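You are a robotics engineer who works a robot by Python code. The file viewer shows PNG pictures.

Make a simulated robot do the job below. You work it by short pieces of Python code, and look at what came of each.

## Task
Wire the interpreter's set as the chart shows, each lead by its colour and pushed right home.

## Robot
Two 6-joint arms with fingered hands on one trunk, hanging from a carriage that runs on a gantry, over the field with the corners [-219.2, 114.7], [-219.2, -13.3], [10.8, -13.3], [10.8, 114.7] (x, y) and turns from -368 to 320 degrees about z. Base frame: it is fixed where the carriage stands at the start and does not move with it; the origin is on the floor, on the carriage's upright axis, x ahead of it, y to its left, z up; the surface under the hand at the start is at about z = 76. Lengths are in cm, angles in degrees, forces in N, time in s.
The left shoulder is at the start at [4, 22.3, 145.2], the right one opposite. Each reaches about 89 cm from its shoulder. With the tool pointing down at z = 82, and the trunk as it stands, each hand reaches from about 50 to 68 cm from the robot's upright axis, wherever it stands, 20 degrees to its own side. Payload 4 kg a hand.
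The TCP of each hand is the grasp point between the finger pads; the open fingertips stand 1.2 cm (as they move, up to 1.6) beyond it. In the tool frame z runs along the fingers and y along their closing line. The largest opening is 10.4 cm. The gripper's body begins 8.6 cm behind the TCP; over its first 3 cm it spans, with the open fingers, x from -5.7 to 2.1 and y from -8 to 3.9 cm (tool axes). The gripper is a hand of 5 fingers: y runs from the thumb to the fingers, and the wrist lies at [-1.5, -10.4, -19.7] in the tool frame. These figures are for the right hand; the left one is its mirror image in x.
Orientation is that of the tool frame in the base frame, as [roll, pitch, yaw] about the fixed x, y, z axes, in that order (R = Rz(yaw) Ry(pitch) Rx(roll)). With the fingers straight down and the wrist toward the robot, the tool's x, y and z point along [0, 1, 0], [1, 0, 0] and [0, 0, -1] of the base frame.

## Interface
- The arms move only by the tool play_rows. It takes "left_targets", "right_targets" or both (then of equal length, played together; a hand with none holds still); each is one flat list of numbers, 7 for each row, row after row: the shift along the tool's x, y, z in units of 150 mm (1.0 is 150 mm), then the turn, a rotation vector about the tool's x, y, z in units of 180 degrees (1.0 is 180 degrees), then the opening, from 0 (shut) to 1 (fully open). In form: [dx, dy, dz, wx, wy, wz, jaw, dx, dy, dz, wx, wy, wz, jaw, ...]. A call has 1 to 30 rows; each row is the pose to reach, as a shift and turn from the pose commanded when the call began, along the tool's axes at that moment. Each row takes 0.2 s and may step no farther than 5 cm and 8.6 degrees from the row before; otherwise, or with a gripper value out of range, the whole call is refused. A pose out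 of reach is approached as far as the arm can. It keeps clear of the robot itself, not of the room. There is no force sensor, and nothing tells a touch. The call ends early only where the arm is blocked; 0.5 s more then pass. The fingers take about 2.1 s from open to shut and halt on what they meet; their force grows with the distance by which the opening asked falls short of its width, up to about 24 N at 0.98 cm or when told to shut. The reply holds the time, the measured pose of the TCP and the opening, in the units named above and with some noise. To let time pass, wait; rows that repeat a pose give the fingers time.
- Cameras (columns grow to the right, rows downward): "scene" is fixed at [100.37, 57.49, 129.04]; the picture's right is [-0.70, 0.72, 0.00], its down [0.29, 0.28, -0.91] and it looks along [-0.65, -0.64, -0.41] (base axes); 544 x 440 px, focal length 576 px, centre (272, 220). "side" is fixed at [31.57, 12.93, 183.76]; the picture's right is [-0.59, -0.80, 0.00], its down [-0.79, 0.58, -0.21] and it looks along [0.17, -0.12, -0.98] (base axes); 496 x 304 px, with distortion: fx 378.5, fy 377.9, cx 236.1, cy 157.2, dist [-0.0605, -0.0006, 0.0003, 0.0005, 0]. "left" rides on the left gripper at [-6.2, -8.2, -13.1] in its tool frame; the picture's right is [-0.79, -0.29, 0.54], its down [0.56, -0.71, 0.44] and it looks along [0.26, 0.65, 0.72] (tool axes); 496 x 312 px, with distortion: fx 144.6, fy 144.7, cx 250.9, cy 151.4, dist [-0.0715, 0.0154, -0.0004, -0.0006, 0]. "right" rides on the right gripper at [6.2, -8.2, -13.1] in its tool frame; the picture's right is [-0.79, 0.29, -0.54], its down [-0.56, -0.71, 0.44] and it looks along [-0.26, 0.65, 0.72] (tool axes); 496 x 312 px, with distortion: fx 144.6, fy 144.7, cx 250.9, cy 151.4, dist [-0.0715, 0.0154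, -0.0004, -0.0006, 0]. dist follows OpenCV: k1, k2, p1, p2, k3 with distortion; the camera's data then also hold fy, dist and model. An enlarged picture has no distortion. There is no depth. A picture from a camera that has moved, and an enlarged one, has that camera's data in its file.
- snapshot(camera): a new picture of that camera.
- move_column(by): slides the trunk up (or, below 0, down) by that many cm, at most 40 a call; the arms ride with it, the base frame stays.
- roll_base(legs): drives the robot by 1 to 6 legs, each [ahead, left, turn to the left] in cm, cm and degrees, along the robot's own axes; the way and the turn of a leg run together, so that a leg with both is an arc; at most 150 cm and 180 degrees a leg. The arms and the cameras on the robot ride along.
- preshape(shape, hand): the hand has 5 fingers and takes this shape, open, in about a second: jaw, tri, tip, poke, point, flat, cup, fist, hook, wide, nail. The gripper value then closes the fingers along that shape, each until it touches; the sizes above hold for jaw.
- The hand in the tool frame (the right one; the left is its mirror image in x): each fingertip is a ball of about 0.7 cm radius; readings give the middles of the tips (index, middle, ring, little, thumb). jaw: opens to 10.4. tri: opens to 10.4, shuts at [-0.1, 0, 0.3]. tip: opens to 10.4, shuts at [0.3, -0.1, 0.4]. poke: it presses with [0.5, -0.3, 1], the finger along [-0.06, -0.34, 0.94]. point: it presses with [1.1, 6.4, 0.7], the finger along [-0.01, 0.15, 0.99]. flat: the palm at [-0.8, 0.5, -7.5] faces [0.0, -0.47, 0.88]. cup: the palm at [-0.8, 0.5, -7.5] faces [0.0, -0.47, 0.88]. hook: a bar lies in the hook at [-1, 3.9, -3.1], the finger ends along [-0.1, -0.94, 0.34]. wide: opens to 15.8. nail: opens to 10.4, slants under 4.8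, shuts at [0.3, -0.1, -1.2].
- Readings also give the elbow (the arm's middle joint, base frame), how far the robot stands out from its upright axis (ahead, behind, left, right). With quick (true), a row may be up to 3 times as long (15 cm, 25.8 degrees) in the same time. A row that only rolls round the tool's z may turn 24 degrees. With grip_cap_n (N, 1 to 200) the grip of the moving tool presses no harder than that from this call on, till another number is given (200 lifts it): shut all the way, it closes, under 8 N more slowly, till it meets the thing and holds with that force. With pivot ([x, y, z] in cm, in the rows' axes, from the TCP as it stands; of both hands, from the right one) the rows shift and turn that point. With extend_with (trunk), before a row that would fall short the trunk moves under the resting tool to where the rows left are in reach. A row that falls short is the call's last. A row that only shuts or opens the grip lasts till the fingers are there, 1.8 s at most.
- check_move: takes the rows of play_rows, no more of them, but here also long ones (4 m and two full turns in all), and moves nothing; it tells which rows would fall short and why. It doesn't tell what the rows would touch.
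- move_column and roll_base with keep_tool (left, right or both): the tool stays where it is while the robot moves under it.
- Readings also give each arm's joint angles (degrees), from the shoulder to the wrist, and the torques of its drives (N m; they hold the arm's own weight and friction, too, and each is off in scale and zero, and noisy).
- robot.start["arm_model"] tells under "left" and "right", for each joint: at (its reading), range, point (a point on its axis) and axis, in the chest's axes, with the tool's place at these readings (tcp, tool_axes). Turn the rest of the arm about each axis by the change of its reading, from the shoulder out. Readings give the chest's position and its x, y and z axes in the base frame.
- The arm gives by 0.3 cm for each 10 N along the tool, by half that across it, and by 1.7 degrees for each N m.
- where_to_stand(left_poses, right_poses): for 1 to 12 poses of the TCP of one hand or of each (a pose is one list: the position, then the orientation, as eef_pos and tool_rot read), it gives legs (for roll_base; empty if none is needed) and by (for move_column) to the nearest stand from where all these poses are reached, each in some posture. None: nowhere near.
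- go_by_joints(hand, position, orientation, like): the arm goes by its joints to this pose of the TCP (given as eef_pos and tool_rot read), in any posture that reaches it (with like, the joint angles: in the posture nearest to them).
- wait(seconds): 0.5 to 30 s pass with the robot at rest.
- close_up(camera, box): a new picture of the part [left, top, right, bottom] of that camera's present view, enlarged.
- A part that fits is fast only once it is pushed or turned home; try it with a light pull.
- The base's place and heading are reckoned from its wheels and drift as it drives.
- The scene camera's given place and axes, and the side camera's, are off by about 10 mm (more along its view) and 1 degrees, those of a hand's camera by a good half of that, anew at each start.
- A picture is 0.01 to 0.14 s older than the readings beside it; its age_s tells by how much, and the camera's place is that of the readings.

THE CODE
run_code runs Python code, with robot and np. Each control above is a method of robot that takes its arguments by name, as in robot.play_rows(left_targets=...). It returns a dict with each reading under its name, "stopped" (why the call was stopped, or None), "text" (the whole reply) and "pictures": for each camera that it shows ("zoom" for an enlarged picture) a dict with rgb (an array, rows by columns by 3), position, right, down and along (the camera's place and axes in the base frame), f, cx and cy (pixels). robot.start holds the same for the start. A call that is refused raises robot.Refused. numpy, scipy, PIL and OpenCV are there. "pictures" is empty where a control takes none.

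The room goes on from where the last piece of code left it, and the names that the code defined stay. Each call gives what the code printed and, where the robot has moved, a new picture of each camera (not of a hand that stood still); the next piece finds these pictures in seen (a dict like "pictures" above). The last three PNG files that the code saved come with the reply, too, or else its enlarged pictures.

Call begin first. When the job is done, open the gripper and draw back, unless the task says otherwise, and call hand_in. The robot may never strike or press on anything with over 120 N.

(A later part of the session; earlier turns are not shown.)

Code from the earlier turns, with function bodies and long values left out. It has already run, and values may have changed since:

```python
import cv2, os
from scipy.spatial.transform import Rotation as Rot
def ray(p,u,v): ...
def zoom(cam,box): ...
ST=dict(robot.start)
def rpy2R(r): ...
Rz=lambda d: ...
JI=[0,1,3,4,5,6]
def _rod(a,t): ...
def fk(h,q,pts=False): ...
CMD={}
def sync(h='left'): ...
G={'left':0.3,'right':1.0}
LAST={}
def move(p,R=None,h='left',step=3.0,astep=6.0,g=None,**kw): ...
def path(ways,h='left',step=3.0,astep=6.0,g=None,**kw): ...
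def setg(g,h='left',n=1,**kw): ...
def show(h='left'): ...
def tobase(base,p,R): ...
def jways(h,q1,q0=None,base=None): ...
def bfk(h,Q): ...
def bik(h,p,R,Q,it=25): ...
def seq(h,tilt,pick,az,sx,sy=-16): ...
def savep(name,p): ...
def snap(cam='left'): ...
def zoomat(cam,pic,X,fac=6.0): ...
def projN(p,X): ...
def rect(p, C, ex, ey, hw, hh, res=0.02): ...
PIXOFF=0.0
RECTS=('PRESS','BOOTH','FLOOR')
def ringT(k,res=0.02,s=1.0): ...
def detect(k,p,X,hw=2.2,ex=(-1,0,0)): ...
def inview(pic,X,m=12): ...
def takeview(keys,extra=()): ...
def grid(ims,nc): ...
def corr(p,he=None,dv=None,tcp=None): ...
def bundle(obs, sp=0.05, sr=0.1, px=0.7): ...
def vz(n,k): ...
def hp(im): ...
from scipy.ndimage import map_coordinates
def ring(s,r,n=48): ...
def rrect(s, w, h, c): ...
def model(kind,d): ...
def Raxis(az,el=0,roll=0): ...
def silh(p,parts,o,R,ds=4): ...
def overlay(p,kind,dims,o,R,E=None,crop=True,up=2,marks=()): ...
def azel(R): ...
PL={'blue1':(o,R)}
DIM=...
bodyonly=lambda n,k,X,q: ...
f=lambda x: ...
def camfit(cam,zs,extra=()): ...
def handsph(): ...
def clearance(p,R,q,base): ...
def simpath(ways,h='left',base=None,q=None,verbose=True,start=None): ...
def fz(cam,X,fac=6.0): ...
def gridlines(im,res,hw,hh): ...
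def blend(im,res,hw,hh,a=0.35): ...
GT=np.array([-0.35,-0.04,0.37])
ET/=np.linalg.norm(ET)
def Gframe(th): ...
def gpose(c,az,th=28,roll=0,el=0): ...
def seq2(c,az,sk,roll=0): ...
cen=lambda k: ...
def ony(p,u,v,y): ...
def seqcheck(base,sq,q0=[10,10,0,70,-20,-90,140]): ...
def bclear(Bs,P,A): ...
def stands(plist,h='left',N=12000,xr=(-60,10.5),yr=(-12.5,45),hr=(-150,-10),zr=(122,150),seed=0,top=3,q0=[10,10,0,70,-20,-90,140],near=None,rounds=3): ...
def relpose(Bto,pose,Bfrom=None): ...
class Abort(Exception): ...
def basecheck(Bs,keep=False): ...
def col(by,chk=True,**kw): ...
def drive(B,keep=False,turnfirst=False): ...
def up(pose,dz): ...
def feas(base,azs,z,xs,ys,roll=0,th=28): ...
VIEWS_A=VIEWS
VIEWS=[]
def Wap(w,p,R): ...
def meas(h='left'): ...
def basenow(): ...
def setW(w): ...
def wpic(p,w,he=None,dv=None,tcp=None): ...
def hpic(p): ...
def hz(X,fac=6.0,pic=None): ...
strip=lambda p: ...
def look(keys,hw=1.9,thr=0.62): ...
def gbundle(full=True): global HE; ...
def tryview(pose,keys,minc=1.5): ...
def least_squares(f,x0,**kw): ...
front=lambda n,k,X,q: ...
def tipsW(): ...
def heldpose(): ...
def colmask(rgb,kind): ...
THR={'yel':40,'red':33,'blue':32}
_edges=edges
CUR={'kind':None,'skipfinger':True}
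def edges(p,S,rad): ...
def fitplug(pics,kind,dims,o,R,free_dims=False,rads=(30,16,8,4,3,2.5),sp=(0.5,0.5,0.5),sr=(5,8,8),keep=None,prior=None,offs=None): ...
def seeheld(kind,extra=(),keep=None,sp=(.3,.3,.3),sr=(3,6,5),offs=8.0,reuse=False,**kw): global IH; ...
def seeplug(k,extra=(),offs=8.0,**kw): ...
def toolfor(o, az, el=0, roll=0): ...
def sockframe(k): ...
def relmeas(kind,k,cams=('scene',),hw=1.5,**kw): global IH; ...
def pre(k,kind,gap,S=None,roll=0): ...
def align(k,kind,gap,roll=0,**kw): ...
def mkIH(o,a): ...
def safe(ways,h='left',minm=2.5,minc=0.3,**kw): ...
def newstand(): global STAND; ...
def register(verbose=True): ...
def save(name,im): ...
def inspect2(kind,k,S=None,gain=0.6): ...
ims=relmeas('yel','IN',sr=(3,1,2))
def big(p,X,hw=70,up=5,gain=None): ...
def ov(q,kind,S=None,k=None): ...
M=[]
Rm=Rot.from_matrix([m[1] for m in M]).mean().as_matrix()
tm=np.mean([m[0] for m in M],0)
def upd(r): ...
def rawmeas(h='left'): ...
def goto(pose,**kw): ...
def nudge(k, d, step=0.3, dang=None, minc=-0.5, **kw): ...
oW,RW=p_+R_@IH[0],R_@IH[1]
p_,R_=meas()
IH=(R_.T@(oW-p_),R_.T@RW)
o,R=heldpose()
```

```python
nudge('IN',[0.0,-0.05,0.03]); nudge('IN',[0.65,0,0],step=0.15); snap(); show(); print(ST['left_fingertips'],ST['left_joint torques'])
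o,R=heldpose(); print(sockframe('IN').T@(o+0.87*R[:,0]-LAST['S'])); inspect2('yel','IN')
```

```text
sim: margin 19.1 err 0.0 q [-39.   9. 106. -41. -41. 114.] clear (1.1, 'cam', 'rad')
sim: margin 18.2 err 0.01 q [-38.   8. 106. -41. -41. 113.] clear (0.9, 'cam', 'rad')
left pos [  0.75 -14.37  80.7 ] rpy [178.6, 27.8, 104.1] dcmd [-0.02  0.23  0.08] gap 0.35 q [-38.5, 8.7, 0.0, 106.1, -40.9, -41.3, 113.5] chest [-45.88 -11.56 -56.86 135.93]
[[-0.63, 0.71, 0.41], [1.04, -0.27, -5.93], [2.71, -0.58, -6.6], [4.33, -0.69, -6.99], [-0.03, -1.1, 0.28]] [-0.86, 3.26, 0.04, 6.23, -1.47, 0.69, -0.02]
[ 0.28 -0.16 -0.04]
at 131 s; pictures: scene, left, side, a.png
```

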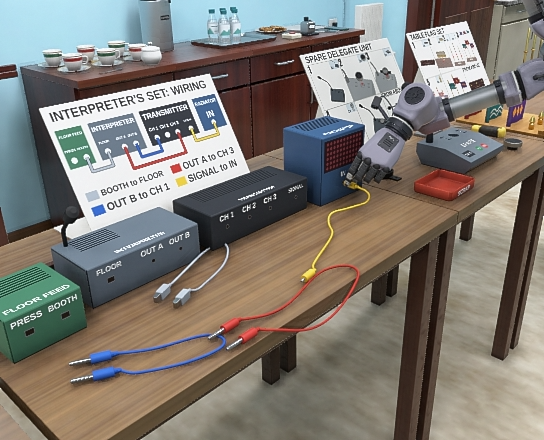

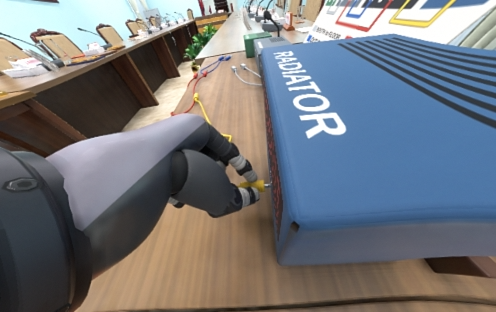

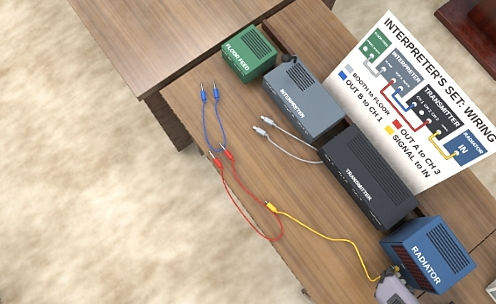

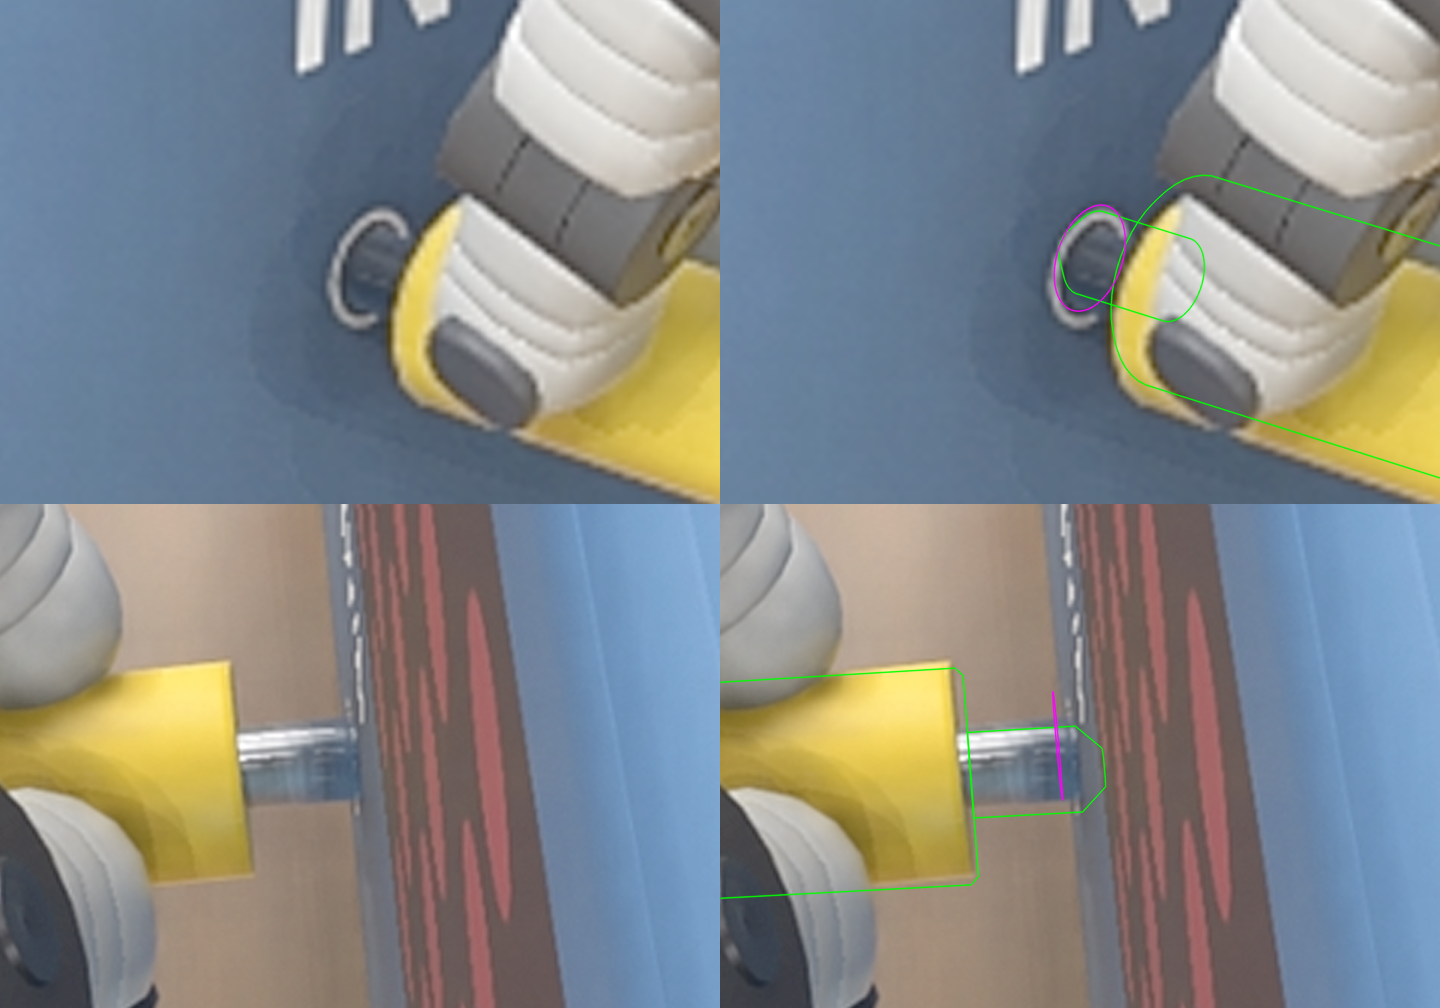

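```python
ims=seeheld('yel',['scene'],keep=bodyonly,offs=3.0); print(ST['left_fingertips'],tipsW()); save('a',grid(ims,2)); savep('b',LAST['pics'][1]); savep('c',LAST['pics'][0])
```

```text
held [  0.87 -16.17  79.87] (-92.2, 3.8) change [-0.08  0.18 -0.26] in tool [-1.19 -0.36  1.56] [-0.88 -0.29  0.38] sd [0.02 0.05 0.13 0.   3.95 1.73] offs [0.09 0.04]
[[-0.63, 0.71, 0.41], [1.04, -0.27, -5.93], [2.71, -0.58, -6.6], [4.33, -0.69, -6.99], [-0.03, -1.1, 0.28]] [[  1.63 -14.91  80.65]
 [ -0.27 -14.8   80.44]]
at 131 s; pictures: a.png, b.png, c.png
```

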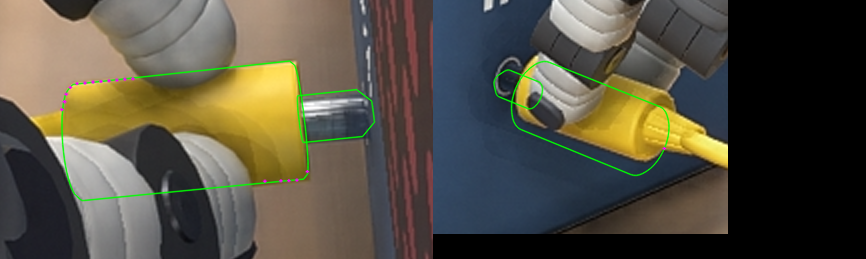

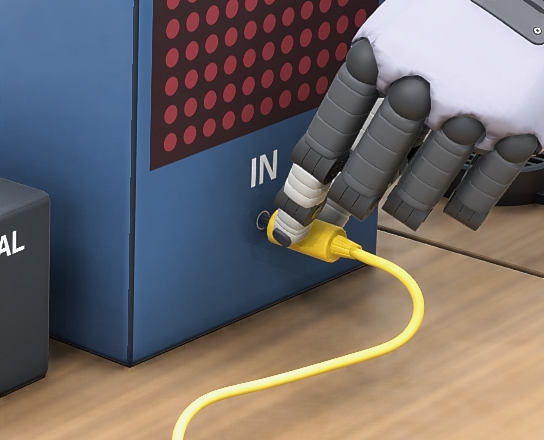

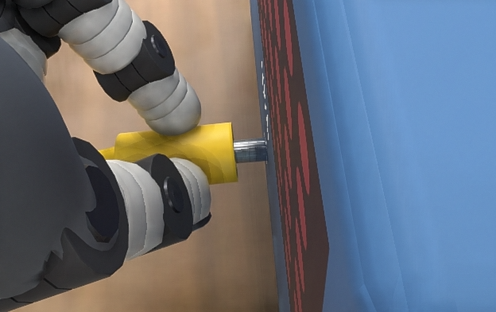

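```python
def torq(n=3):
    T=[]
    for i in range(n): upd(robot.wait(seconds=0.5)); T.append(ST['left_joint torques'])
    return np.mean(T,0)
def wrench(dt):
    q=np.array(ST['left_joint angles']); pp,RR,P,A=fk('left',q,True); Jt=np.cross(A,pp-P)/100
    F=np.linalg.lstsq(Jt,dt[JI],rcond=None)[0]; return Rz(basenow()[2])@F,(Jt@F-dt[JI])
t1=torq(2); print(ST['left_fingertips'])
nudge('IN',[-0.7,0,0],step=0.2); nudge('IN',[0.15,0,0]); t0_=torq(2); print(t1,t0_,wrench(t1-t0_)); snap(); show(); print(ST['left_fingertips'])
inspect2('yel','IN')
```

```text
[[-0.65, 0.35, 0.32], [1.02, -0.29, -4.68], [2.54, -0.7, -5.6], [4.17, -1.05, -6.2], [0.09, -0.52, 0.26]]
sim: margin 19.2 err 0.01 q [-39.   9. 106. -41. -41. 114.] clear (1.1, 'cam', 'rad')
sim: margin 19.0 err 0.0 q [-39.   9. 106. -41. -41. 114.] clear (1.1, 'cam', 'rad')
[-2.2   3.7  -0.35  5.49 -1.54  0.23 -0.13] [-2.14  3.51 -0.28  5.67 -1.52  0.26 -0.12] (array([ 0.58,  0.3 , -0.32]), array([ 0.02, -0.03,  0.01,  0.02, -0.07,  0.01]))
left pos [  0.79 -13.96  80.55] rpy [178.6, 27.8, 104.1] dcmd [-0.01  0.09 -0.08] gap 0.01 q [-39.2, 9.4, 0.0, 106.2, -40.9, -41.0, 114.4] chest [-45.89 -11.59 -56.86 135.93]
[[-0.51, -0.36, 0.06], [0.98, -0.19, -5.85], [2.71, -0.36, -6.58], [4.27, -0.67, -7.17], [0.54, 0.05, 0.01]]
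at 135 s; pictures: scene, left, side, a.png
```

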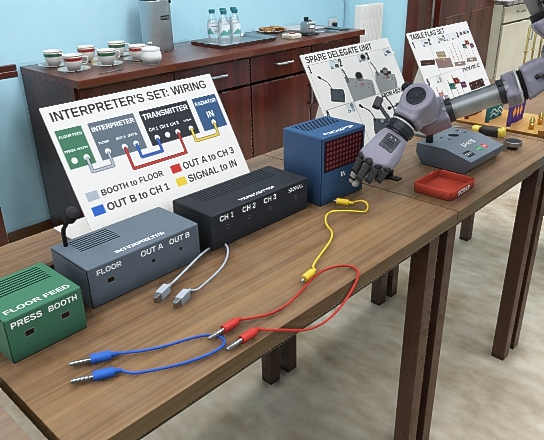

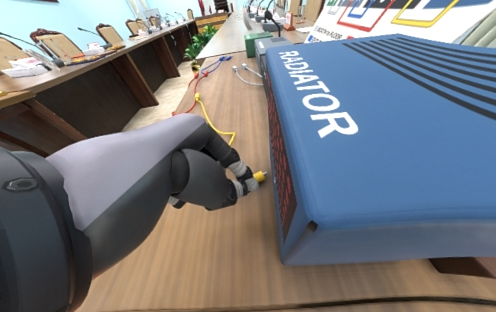

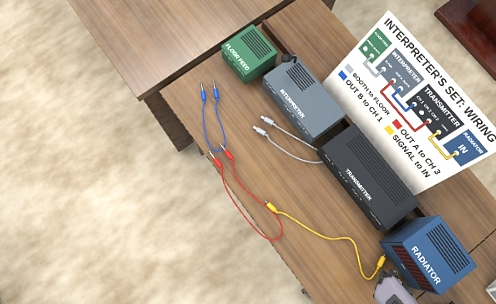

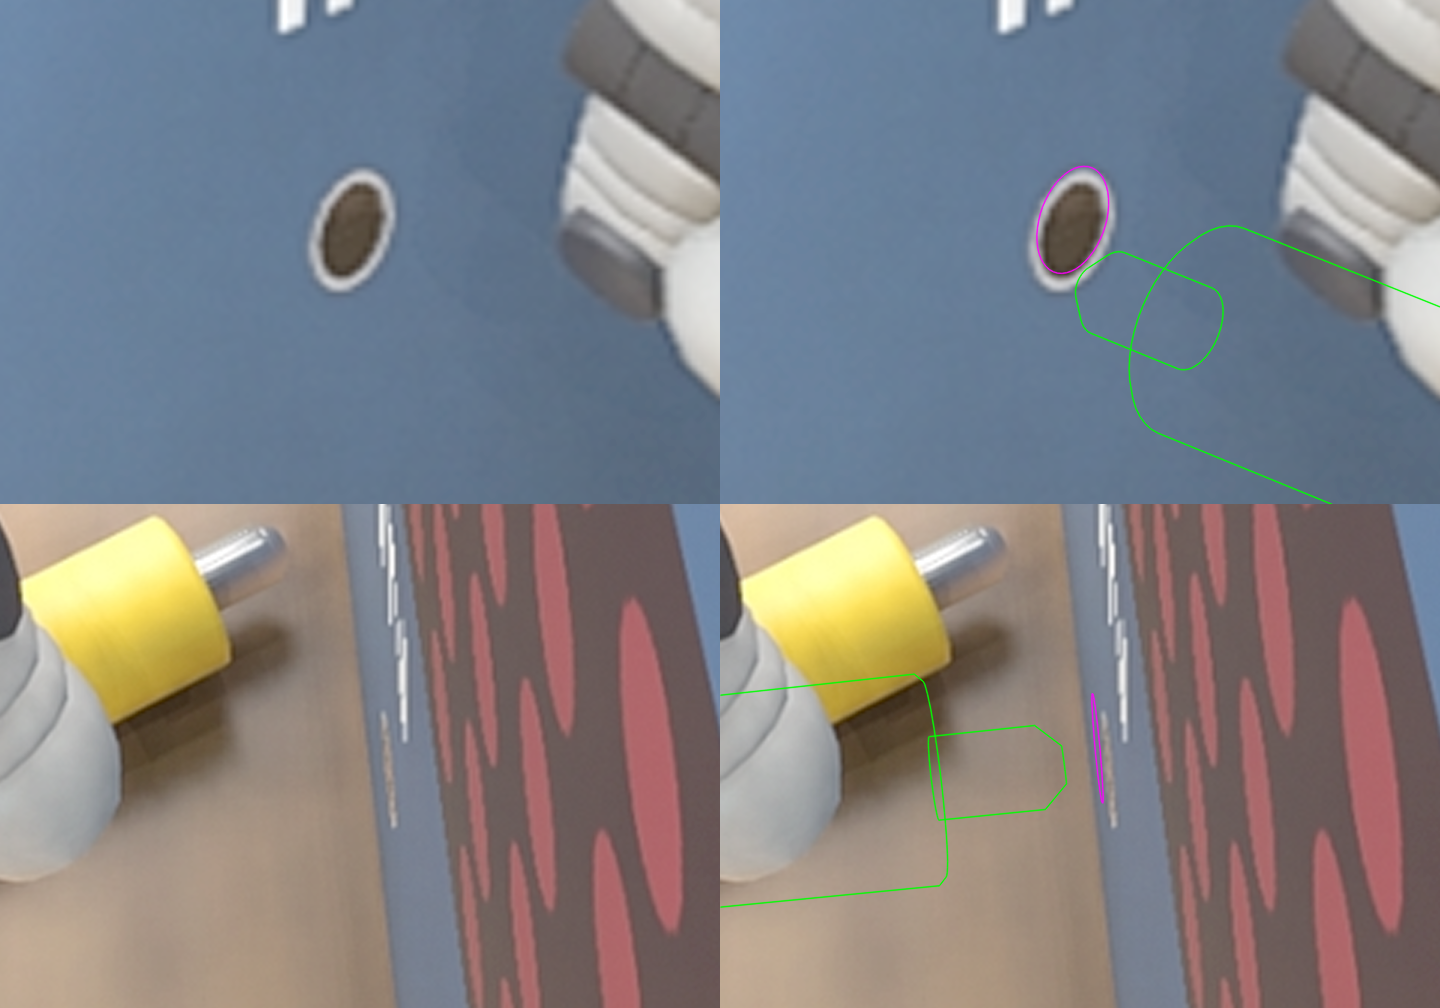

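```python
print(wrench(np.array([-0.86,3.26,0.04,6.23,-1.47,0.69,-0.02])-(t1+t0_)/2))
setg(0.24,n=2,grip_cap_n=200)
nudge('IN',[-5,0,1.5],step=2); snap()
a=fz('scene',[3,-13,77],5); b=hz([3,-14,77],3); savep('a',a); save('b',blend(rect(b,[3,-13,76.75],[1,0,0],[0,-1,0],6,5),0.02,6,5))
```

```text
(array([-0.01, -3.02, -0.53]), array([-0.04,  0.06, -0.03, -0.04,  0.15, -0.05]))
sim: margin 18.2 err 0.0 q [-48.  18. 110. -42. -40. 125.] clear (3.0, 'cam', 'rad')
at 138 s; pictures: scene, left, side, a.png, b.png
```

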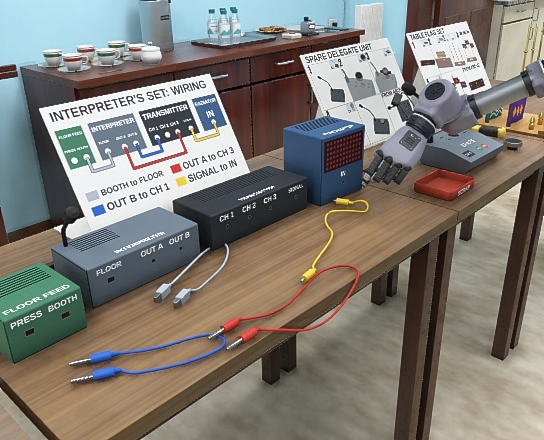

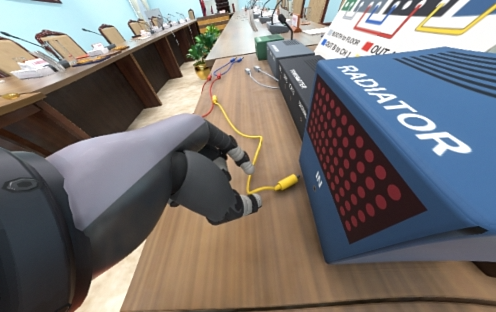

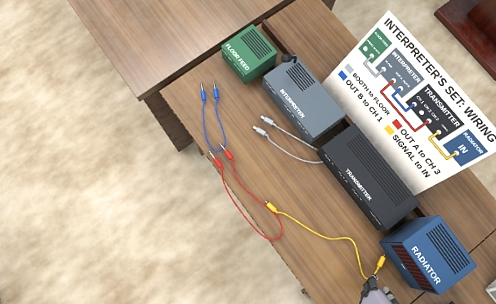

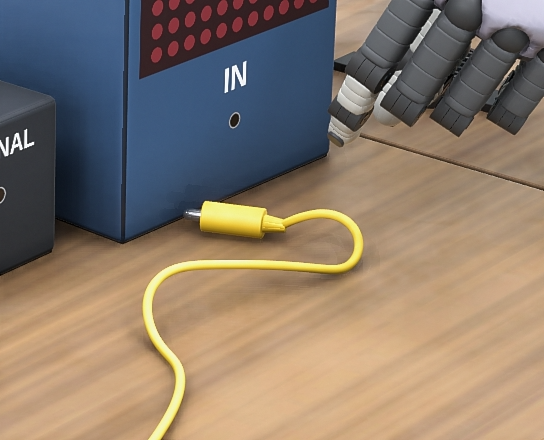

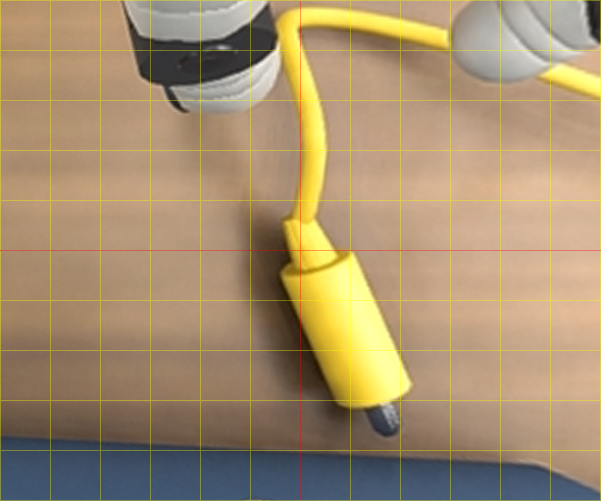

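```python
_e2=edges
def edges(p,S,rad):
    kind=CUR['kind']
    if kind not in THR: return _edges(p,S,min(rad,10))
    out=_edges(p,[s for s in S if s[0]==1],rad) if rad<=3 else []
    m,ch,L=colmask(p['rgb'],kind); H,W=m.shape; ts=np.arange(-rad-4,rad+4.01,0.5); occ=CUR.get('occ')
    for k,i,j,t,q,nn in S:
        if k!=0 or not(4<q[0]<W-4 and 4<q[1]<H-4): continue
        xy=q+ts[:,None]*nn-PIXOFF; g=lambda A:map_coordinates(A,[xy[:,1],xy[:,0]],order=1,mode='nearest'); pr=g(m)
        c=np.where((pr[:-1]>THR[kind])&(pr[1:]<=THR[kind]))[0]; c=c[(c>=7)&(c<len(ts)-8)]
        if not len(c): continue
        c=c[np.argmin(abs(ts[c]))]; hi,lo=pr[c-6],pr[c+7]
        if hi-lo<12: continue
        if occ is not None and occ(p,q+ts[c]*nn): continue
        mid=(hi+lo)/2; seg=pr[c-6:c+8]; cc=np.where((seg[:-1]>mid)&(seg[1:]<=mid))[0]
        if not len(cc): continue
        cc=cc[0]; tt=ts[c-6+cc]+0.5*(seg[cc]-mid)/(seg[cc]-seg[cc+1])
        out.append((k,i,j,t,q+tt*nn,nn,1.0))
    return out
def occl():
    # is a pixel covered by a finger that is nearer to the camera than the plug?
    p,R=meas(); T=np.array(ST['left_fingertips']); mid=p+R@((T[0]+T[4])/2); B=[]
    for t,ch in((T[0],[(0,0,0,.75),(-.1,.45,-.7,.8),(-.15,.9,-1.4,.95),(-.2,1.3,-2.2,.9),(-.25,1.8,-3.1,1.)]),(T[4],[(0,0,0,.8),(0,-.2,-.9,.85),(0,-.35,-1.9,1.05),(0,-.5,-3,1.05),(0,-.7,-4.2,1.3),(0,-1,-5.5,1.8)])):
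        B.append([(p+R@(t+np.array(c[:3])),c[3]) for c in ch])
    def f(pic,uv):
        o,d=ray(pic,*uv); side=(mid-o)@(R@ET)
        for c,r_ in (B[1] if side>0 else B[0]):
            if np.linalg.norm(np.cross(c-o,d))<r_+0.05: return True
        return False
    return f
def wrap(fn):
    def g(*a,**k): snap(); CUR['occ']=occl(); return fn(*a,**k)
    return g
seeheld=wrap(seeheld); seeplug=wrap(seeplug); relmeas=wrap(relmeas)
PL['yel1']=(np.array([4.5,-15.9,76.75]),Raxis(-66))
ims=seeplug('yel1',['scene'],keep=bodyonly,offs=3.); save('a',grid(ims,2))
c=PL['yel1'][0]-1.7*PL['yel1'][1][:,0]; print(c)
for th,az in((35,-85),(30,-85),(30,-80),(33,-75)): simpath([gpose(c+[0,1.5,2.5],az,th),gpose(c+[0,0,0.1],az,th)])
```

```text
yel1 [  4.39 -15.81  76.85] (-66.3, 0.4) moved [-0.11  0.09  0.1 ]
[  3.71 -14.26  76.83]
sim: margin 21.7 err 0.0 q [-36.  16.  97. -32. -32. 124.] clear (0.2, 'hand', 'table')
sim: margin 22.6 err 0.0 q [-35.  15. 100. -28. -39. 116.] clear (-0.3, 'cam', 'rad')
sim: margin 22.5 err 0.0 q [-34.  13.  99. -31. -43. 120.] clear (-0.9, 'cam', 'rad')
sim: margin 21.2 err 0.0 q [-34.  11.  98. -35. -42. 128.] clear (-0.7, 'cam', 'rad')
at 138 s; pictures: a.png
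```

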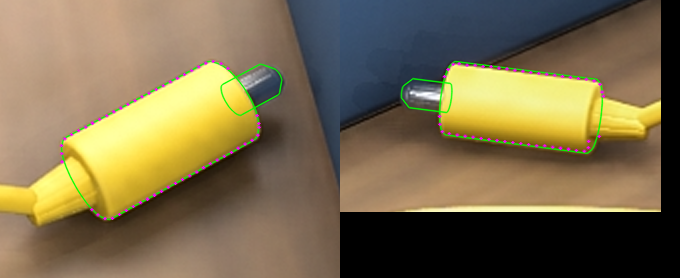

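```python
c=PL['yel1'][0]-1.8*PL['yel1'][1][:,0]; c[2]=76.8
setg(0.26,n=1); goto(gpose(c+[0,1.0,2.5],-86,33)); safe([gpose(c+[0,0,1.0],-86,33),gpose(c+[0,0,0.12],-86,33)],step=0.5,minc=0.1); snap(); show(); print(tipsW())
a=hz(c,5); setg(0.0,n=3,grip_cap_n=4); snap(); show(); print(ST['left_fingertips'],tipsW())
save('a',np.hstack([a['rgb'],hz(c,5)['rgb']])); savep('b',fz('scene',c))
```

```text
sim: margin 22.3 err 0.0 q [-40.  19. 104. -27. -37. 120.] clear (2.5, 'cam', 'rad')
sim: margin 26.5 err 0.0 q [-40.  19. 104. -27. -37. 120.] clear (2.5, 'cam', 'rad')
sim: margin 25.9 err 0.0 q [-36.  16.  98. -30. -34. 120.] clear (0.5, 'hand', 'table')
left pos [  3.59 -13.8   77.1 ] rpy [-171.3, 31.8, 111.4] dcmd [ 0.01 -0.13  0.06] gap 2.82 q [-35.7, 15.7, 0.0, 98.1, -29.2, -34.8, 119.6] chest [-45.89 -11.59 -56.86 135.93]
[[  5.76 -14.    76.85]
 [  1.53 -14.5   77.15]]
left pos [  3.59 -13.77  77.11] rpy [-171.3, 31.8, 111.4] dcmd [ 0.   -0.1   0.07] gap 1.13 q [-35.7, 15.7, 0.0, 98.2, -29.2, -34.8, 119.6] chest [-45.89 -11.58 -56.86 135.93]
[[-0.58, 1.29, 0.44], [1.08, -0.21, -5.36], [2.64, -0.7, -6.06], [4.22, -0.89, -6.79], [0.03, -1.2, 0.21]] [[  5.02 -14.1   76.88]
 [  2.45 -14.21  77.07]]
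at 143 s; pictures: scene, left, side, a.png, b.png
```

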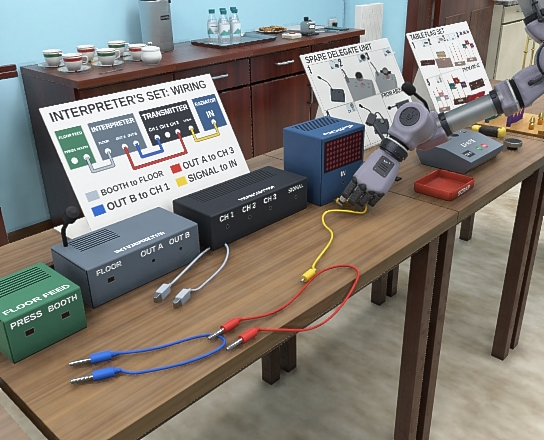

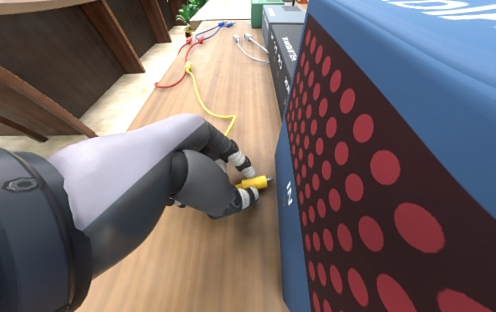

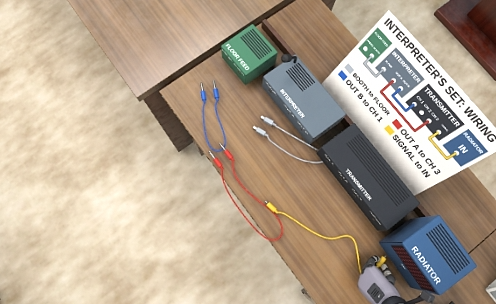

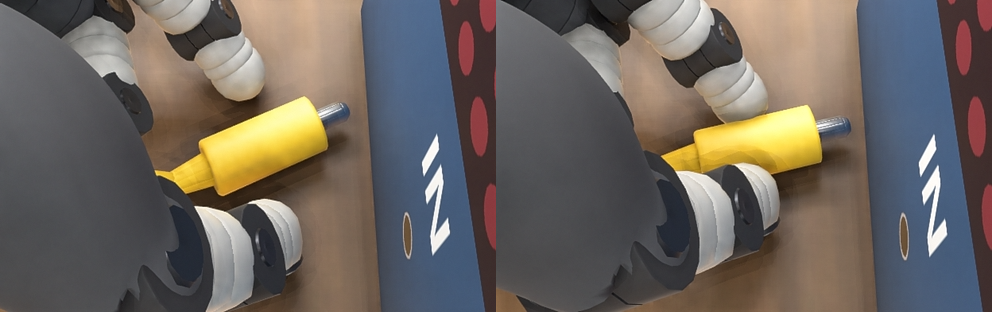

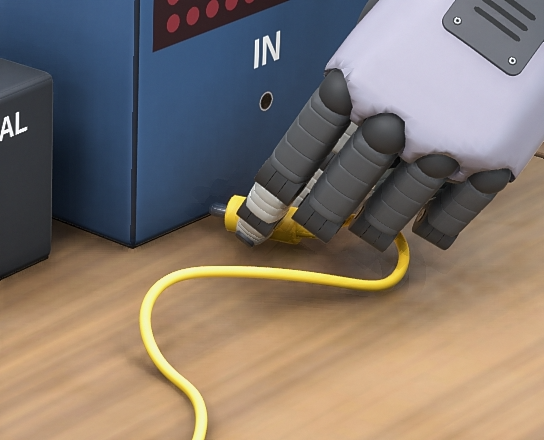

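```python
def gripinfo():
    T=np.array(ST['left_fingertips']); o,R=IH; out=[]
    for t in (T[0],T[4]): v=R.T@(t-o); out.append(v)
    a=R[:,0]; e=T[0]-T[4]; n=np.cross(a,e); n/=np.linalg.norm(n)
    print('gap',ST['left_finger_gap'],'tip dist',round(np.linalg.norm(e),2),'s',round(out[0][0],2),round(out[1][0],2),'radial',round(np.hypot(*out[0][1:]),2),round(np.hypot(*out[1][1:]),2),'tips above axis',round(n@((T[0]+T[4])/2-o),2),'lean',round(np.degrees(np.arcsin(a[2])),1))
IH=(GT+Gframe(33)[:,0]*1.8,Gframe(33))
safe([gpose(c+[0,0,0.6],-86,33),gpose([7,-9,77.4],-86,33),gpose([10,-5,77.4],-80,33)],step=1.0,minc=0.1)
ims=seeheld('yel',['scene'],offs=3.); gripinfo()
safe([gpose([10,-5,76.95],-80,33)],step=0.3,minc=0.1); snap(); PL['yel1']=heldpose()
setg(0.26,n=2); safe([gpose([10,-4,80],-80,33)],step=1.5,minc=0.1)
ims+=seeplug('yel1',['scene'],keep=bodyonly,offs=3.); save('a',grid(ims,4))
```

```text
sim: margin 22.4 err 0.01 q [-44.  33.  92. -31. -30. 145.] clear (0.8, 'cam', 'rad')
held [10.21 -6.59 76.88] (-84.0, 6.1) change [-0.07 -0.02 -0.69] in tool [-1.38 -0.34  1.89] [-0.84 -0.3   0.45] sd [0.02 0.03 0.07 0.   0.98 0.51] offs [-1.34 -0.29]
gap 0.7 tip dist 1.82 s -1.64 -1.76 radial 1.13 1.44 tips above axis 0.9 lean 26.5
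sim: margin 23.0 err 0.0 q [-43.  32.  91. -32. -29. 145.] clear (0.5, 'hand', 'table')
sim: margin 17.1 err 0.0 q [-49.  38.  97. -31. -32. 151.] clear (2.0, 'hand', 'table')
yel1 [ 9.41 -6.42 76.86] (-95.4, 0.2) moved [-0.76  0.34  0.12]
at 149 s; pictures: scene, left, side, a.png
```

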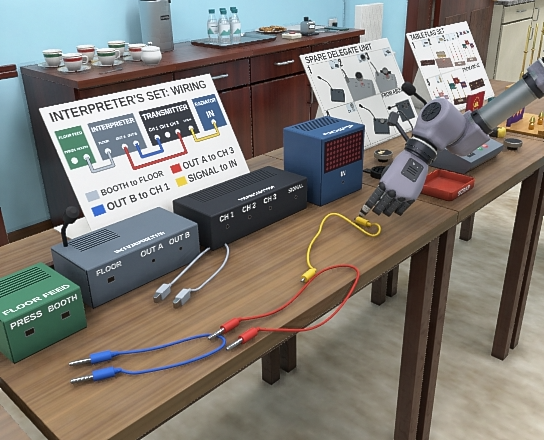

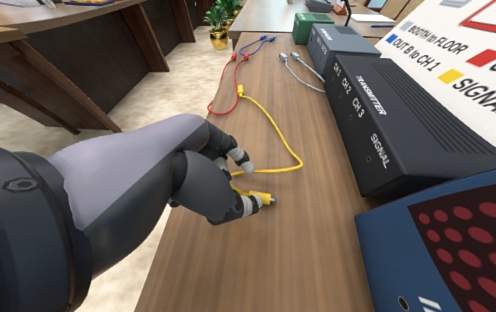

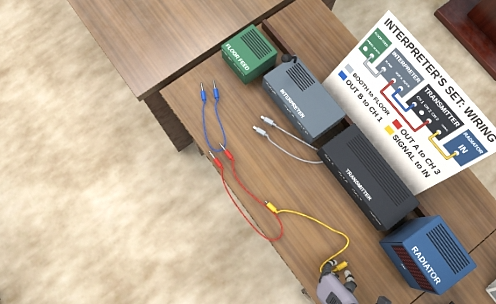

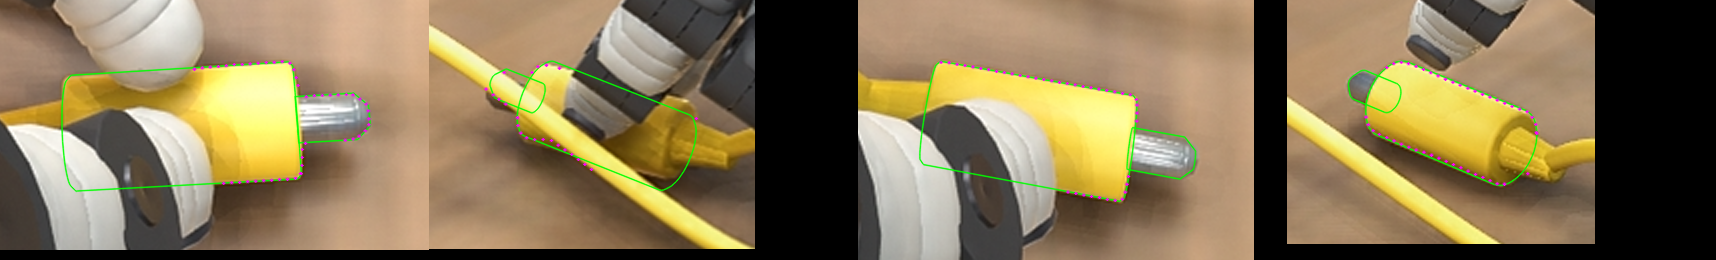

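```python
def useshape(sh,g=0.25):
    global GT,ET,SHAPE
    upd(robot.preshape(shape=sh,hand='left')); SHAPE=sh; G['left']=1.0; setg(g,n=2,grip_cap_n=200)
    GT,ET={'tip':([-0.35,-0.04,0.37],[-0.70,2.73,0.03]),'nail':([-0.37,-0.07,-1.27],[-0.70,2.81,0.06]),'tri':([0.0,0,0.33],[0,1,0.03])}[sh]
    GT=np.array(GT); ET=np.array(ET)/np.linalg.norm(ET)
c=PL['yel1'][0]-1.5*PL['yel1'][1][:,0]; az=azel(PL['yel1'][1])[0]
goto(gpose(c+[0,1,6],az,5))
useshape('nail'); print(ST['left_fingertips'])
goto(gpose(c+[0,0,2.0],az,0)); ims=seeplug('yel1',['scene'],keep=bodyonly,offs=3.,sp=(.3,.3,.1)); print(tipsW())
save('a',grid(ims,2)); savep('b',fz('scene',c+[0,0,1])); savep('c',hz(c+[0,0,1],5))
```

```text
sim: margin 16.9 err 0.0 q [-45.  41. 112. -11. -60. 104.] clear (4.6, 'hand', 'table')
[[-0.84, 1.82, -1.2], [0.98, -0.36, -4.72], [2.56, -0.77, -5.46], [4.24, -1.0, -6.16], [-0.07, -2.1, -1.22]]
sim: margin 27.3 err 0.01 q [-34.  27.  99. -18. -58.  92.] clear (2.3, 'cam', 'rad')
sim: margin 32.4 err 0.0 q [-34.  27.  99. -18. -58.  92.] clear (2.3, 'cam', 'rad')
yel1 [ 9.37 -6.39 76.76] (-95.7, 1.0) moved [-0.04  0.03 -0.1 ]
[[11.62 -5.   78.8 ]
 [ 7.63 -4.83 78.74]]
at 155 s; pictures: scene, left, side, a.png, b.png, c.png
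```

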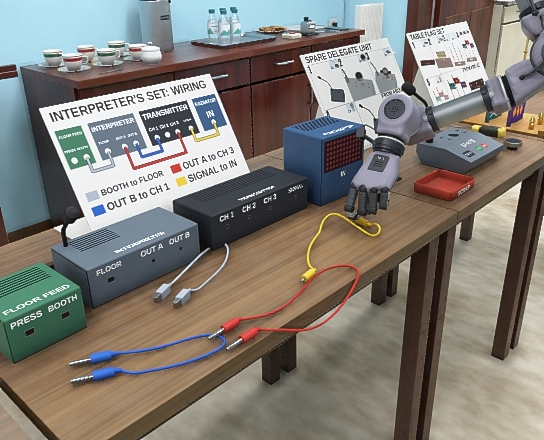

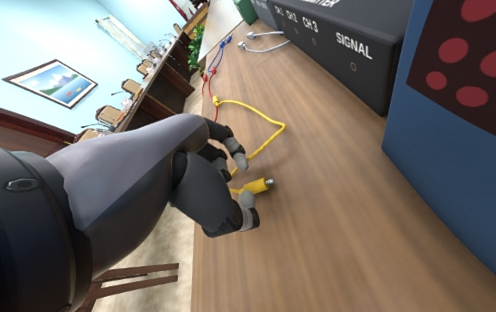

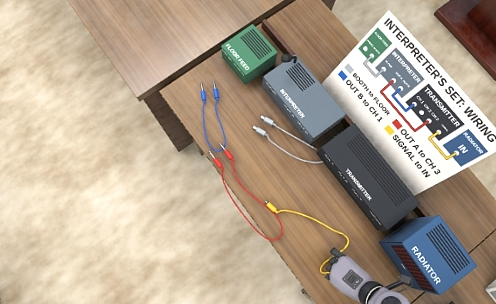

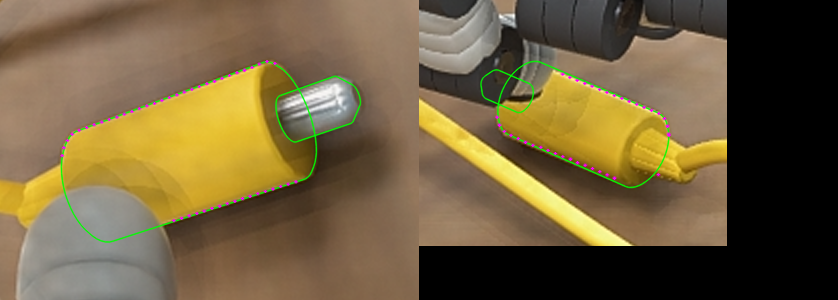

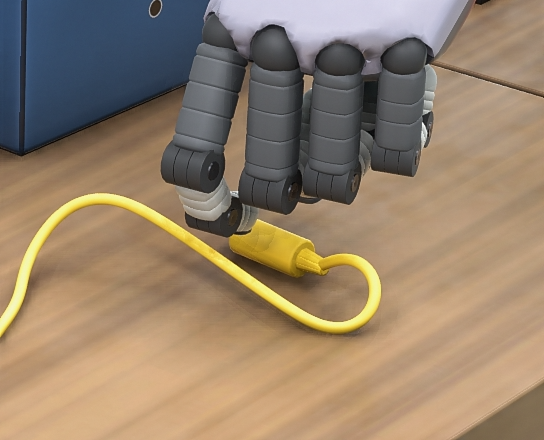

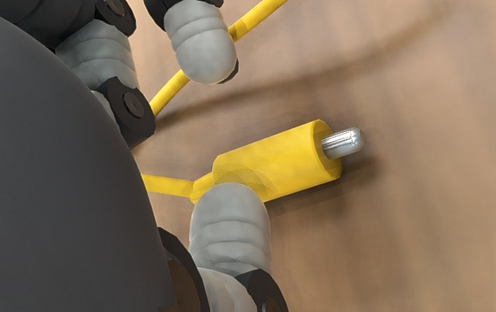

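```python
c=PL['yel1'][0]-1.5*PL['yel1'][1][:,0]; az=azel(PL['yel1'][1])[0]; c[2]=76.78
for dz_ in (0.8,0.3,0.1,-0.1,-0.25):
    safe([gpose(c+[0,0,dz_],az,0)],step=0.4,minc=-1); snap(); p,R=meas(); print(dz_,'lag',p-CMD['left'][0],'tips z',tipsW()[:,2],ST['left_fingertips'][0],ST['left_fingertips'][4],ST['left_joint torques'])
savep('b',fz('scene',c+[0,0,1])); savep('c',hz(c,5))
```

```text
sim: margin 33.5 err 0.0 q [-33.  26.  96. -20. -56.  91.] clear (2.4, 'cam', 'rad')
0.8 lag [ 0.09  0.03 -0.06] tips z [77.5  77.41] [-0.84, 1.82, -1.2] [-0.07, -2.1, -1.22] [-0.8, 8.72, 0.57, 5.06, -1.6, 0.07, -0.05]
sim: margin 33.9 err 0.01 q [-32.  25.  95. -20. -55.  91.] clear (2.3, 'thumb', 'table')
0.3 lag [ 0.07 -0.05 -0.05] tips z [77.01 76.93] [-0.84, 1.82, -1.2] [-0.07, -2.1, -1.22] [0.07, 8.75, -0.18, 4.53, -1.72, 0.06, -0.01]
sim: margin 34.1 err 0.0 q [-32.  25.  95. -20. -55.  91.] clear (2.1, 'thumb', 'table')
0.1 lag [ 0.   -0.02 -0.18] tips z [76.68 76.67] [-0.84, 1.82, -1.2] [-0.13, -2.0, -1.29] [0.37, 8.56, 0.05, 4.46, -1.42, 0.08, -0.06]
sim: margin 34.3 err 0.0 q [-32.  25.  94. -21. -54.  91.] clear (1.9, 'thumb', 'table')
-0.1 lag [ 0.06 -0.09  0.04] tips z [76.7  76.78] [-0.84, 1.82, -1.2] [-0.16, -2.05, -1.39] [-0.8, 8.34, 0.15, 4.55, -1.22, -0.1, -0.19]
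sim: margin 34.5 err 0.0 q [-31.  24.  94. -21. -54.  91.] clear (1.8, 'thumb', 'table')
-0.25 lag [ 0.06 -0.11  0.2 ] tips z [76.71 76.72] [-0.84, 1.82, -1.2] [0.04, -2.05, -1.32] [-0.8, 8.19, -0.13, 3.23, -0.82, 0.03, -0.1]
at 159 s; pictures: scene, left, side, b.png, c.png
```

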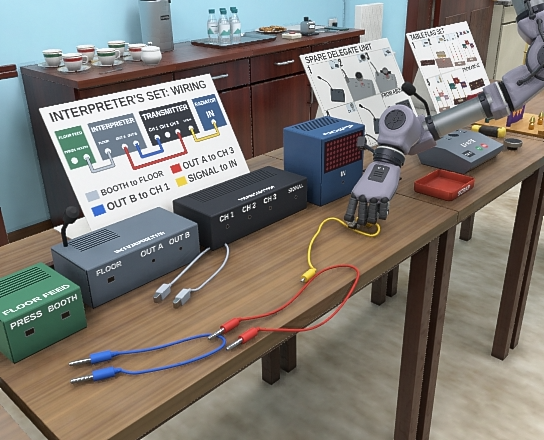

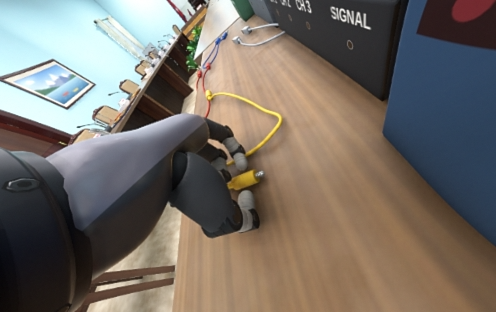

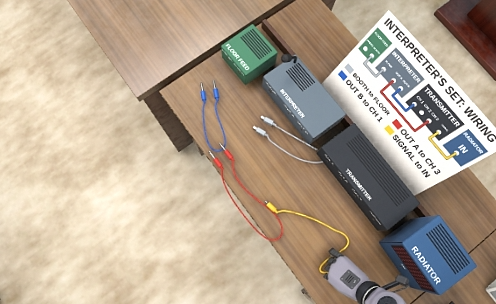

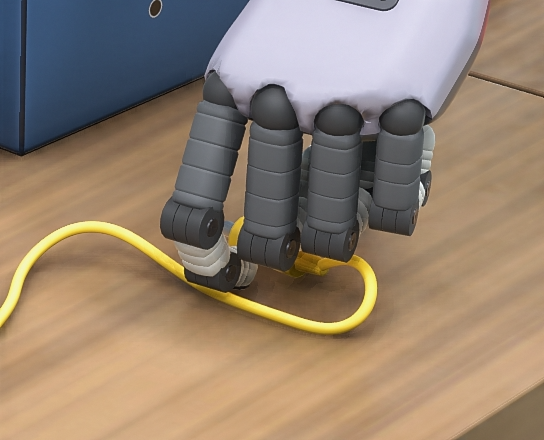

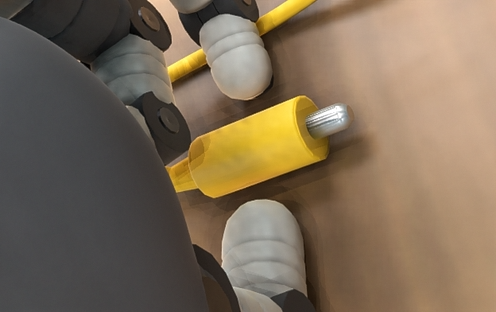

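```python
safe([gpose(c+[0,0,-0.15],az,0)],step=0.4,minc=-1)
setg(0.0,n=3,grip_cap_n=5); snap(); print(ST['left_finger_gap'],ST['left_fingertips'],tipsW()[:,2]); a=hz(c,5)
IH=(GT+Gframe(0)[:,0]*1.5,Gframe(0))
safe([gpose(c+[0,0,0.8],az,0)],step=0.4,minc=-1); ims=seeheld('yel',[],sr=(3,10,8)); gripinfo()
save('a',grid(ims+[a['rgb']],2)); savep('b',fz('scene',c+[0,0,1]))
```

```text
sim: margin 34.4 err 0.0 q [-32.  25.  94. -21. -54.  91.] clear (1.9, 'thumb', 'table')
0.99 [[-0.76, 0.87, -1.24], [1.05, -0.32, -5.12], [2.59, -0.7, -5.97], [4.21, -0.98, -6.6], [-0.08, -1.45, -1.42]] [76.7  76.81]
sim: margin 33.4 err 0.0 q [-33.  26.  96. -20. -56.  91.] clear (2.4, 'cam', 'rad')
held [ 9.29 -6.29 77.3 ] (-99.4, -0.3) change [-0.   -0.21 -0.04] in tool [-1.77 -0.63 -1.23] [-0.95 -0.3   0.  ] sd [0.04 0.04 0.07 0.   1.45 0.8 ] offs []
gap 0.9 tip dist 2.5 s -1.41 -1.44 radial 1.13 1.37 tips above axis 0.02 lean 0.2
at 162 s; pictures: scene, left, side, a.png, b.png
```

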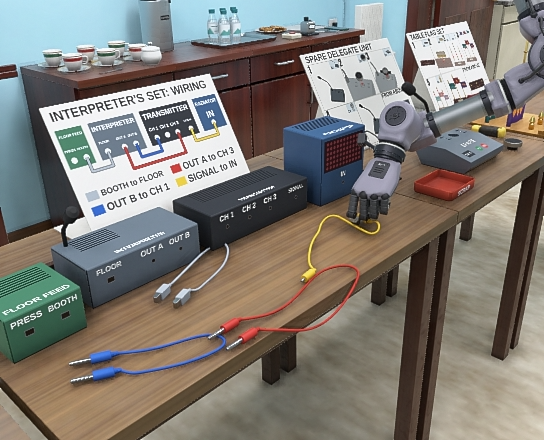

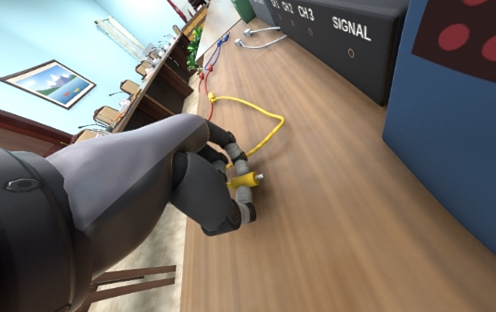

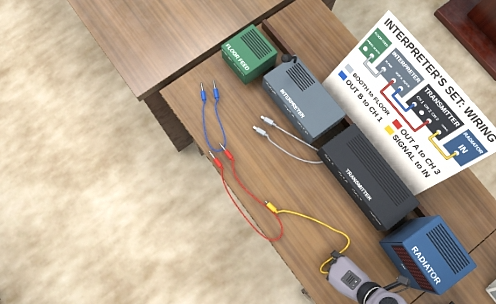

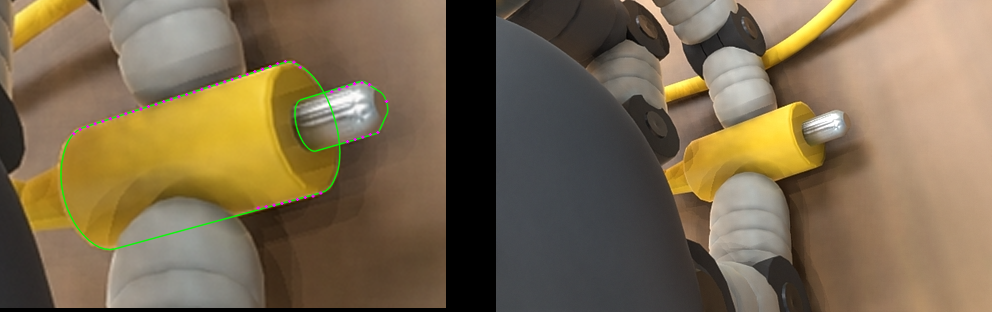

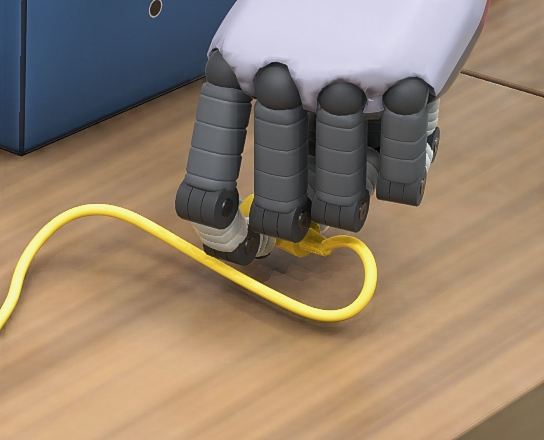

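```python
ims=[]
for cap in (10,16,30):
    setg(0.0,n=6,grip_cap_n=cap); ims+=seeheld('yel',[],sr=(3,3,4)); gripinfo(); print(ST['left_fingertips'])
upd(robot.wait(seconds=4)); ims+=seeheld('yel',[],sr=(3,3,4)); gripinfo(); print(ST['left_fingertips'])
save('a',grid(ims,4))
m,ch,L=colmask(LAST['pics'][0]['rgb'],'yel'); save('b',np.hstack([LAST['pics'][0]['rgb'],np.repeat(np.clip(m*4,0,255).astype(np.uint8)[...,None],3,2)]))
```

```text
held [ 9.27 -6.27 77.29] (-100.1, -0.8) change [-0.02 -0.04 -0.01] in tool [-1.73 -0.67 -1.22] [-0.95 -0.31  0.01] sd [0.04 0.04 0.07 0.   1.81 0.96] offs []
gap 0.75 tip dist 2.25 s -1.36 -1.44 radial 1.06 1.19 tips above axis -0.01 lean 0.6
[[-0.77, 0.76, -1.21], [1.05, -0.2, -5.9], [2.75, -0.41, -6.53], [4.33, -0.64, -6.99], [0.0, -1.35, -1.24]]
held [ 9.16 -6.23 77.29] (-103.5, -1.2) change [-0.03 -0.12 -0.  ] in tool [-1.67 -0.77 -1.22] [-0.93 -0.37  0.02] sd [0.04 0.04 0.08 0.   1.87 0.91] offs []
gap 0.57 tip dist 2.25 s -1.5 -1.42 radial 0.99 1.26 tips above axis 0.01 lean 0.9
[[-0.64, 0.7, -1.22], [1.05, -0.2, -5.9], [2.75, -0.41, -6.53], [4.33, -0.64, -6.99], [0.11, -1.42, -1.31]]
held [ 9.05 -6.1  77.33] (-108.5, -1.9) change [-0.1  -0.14  0.04] in tool [-1.53 -0.86 -1.27] [-0.89 -0.45  0.03] sd [0.04 0.03 0.07 0.   0.95 0.39] offs []
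gap 0.56 tip dist 2.22 s -1.49 -1.41 radial 1.0 1.22 tips above axis -0.0 lean 1.5
[[-0.64, 0.7, -1.22], [1.05, -0.2, -5.9], [2.75, -0.41, -6.53], [4.33, -0.64, -6.99], [0.27, -1.32, -1.41]]
held [ 9.04 -6.09 77.35] (-108.9, -1.1) change [-0.   -0.01  0.02] in tool [-1.52 -0.87 -1.28] [-0.89 -0.45  0.01] sd [0.04 0.03 0.08 0.   1.06 0.44] offs []
gap 0.56 tip dist 2.22 s -1.5 -1.4 radial 1.0 1.22 tips above axis 0.0 lean 0.7
[[-0.64, 0.7, -1.22], [1.05, -0.2, -5.9], [2.75, -0.41, -6.53], [4.33, -0.64, -6.99], [0.27, -1.32, -1.41]]
at 174 s; pictures: scene, left, side, a.png, b.png
```

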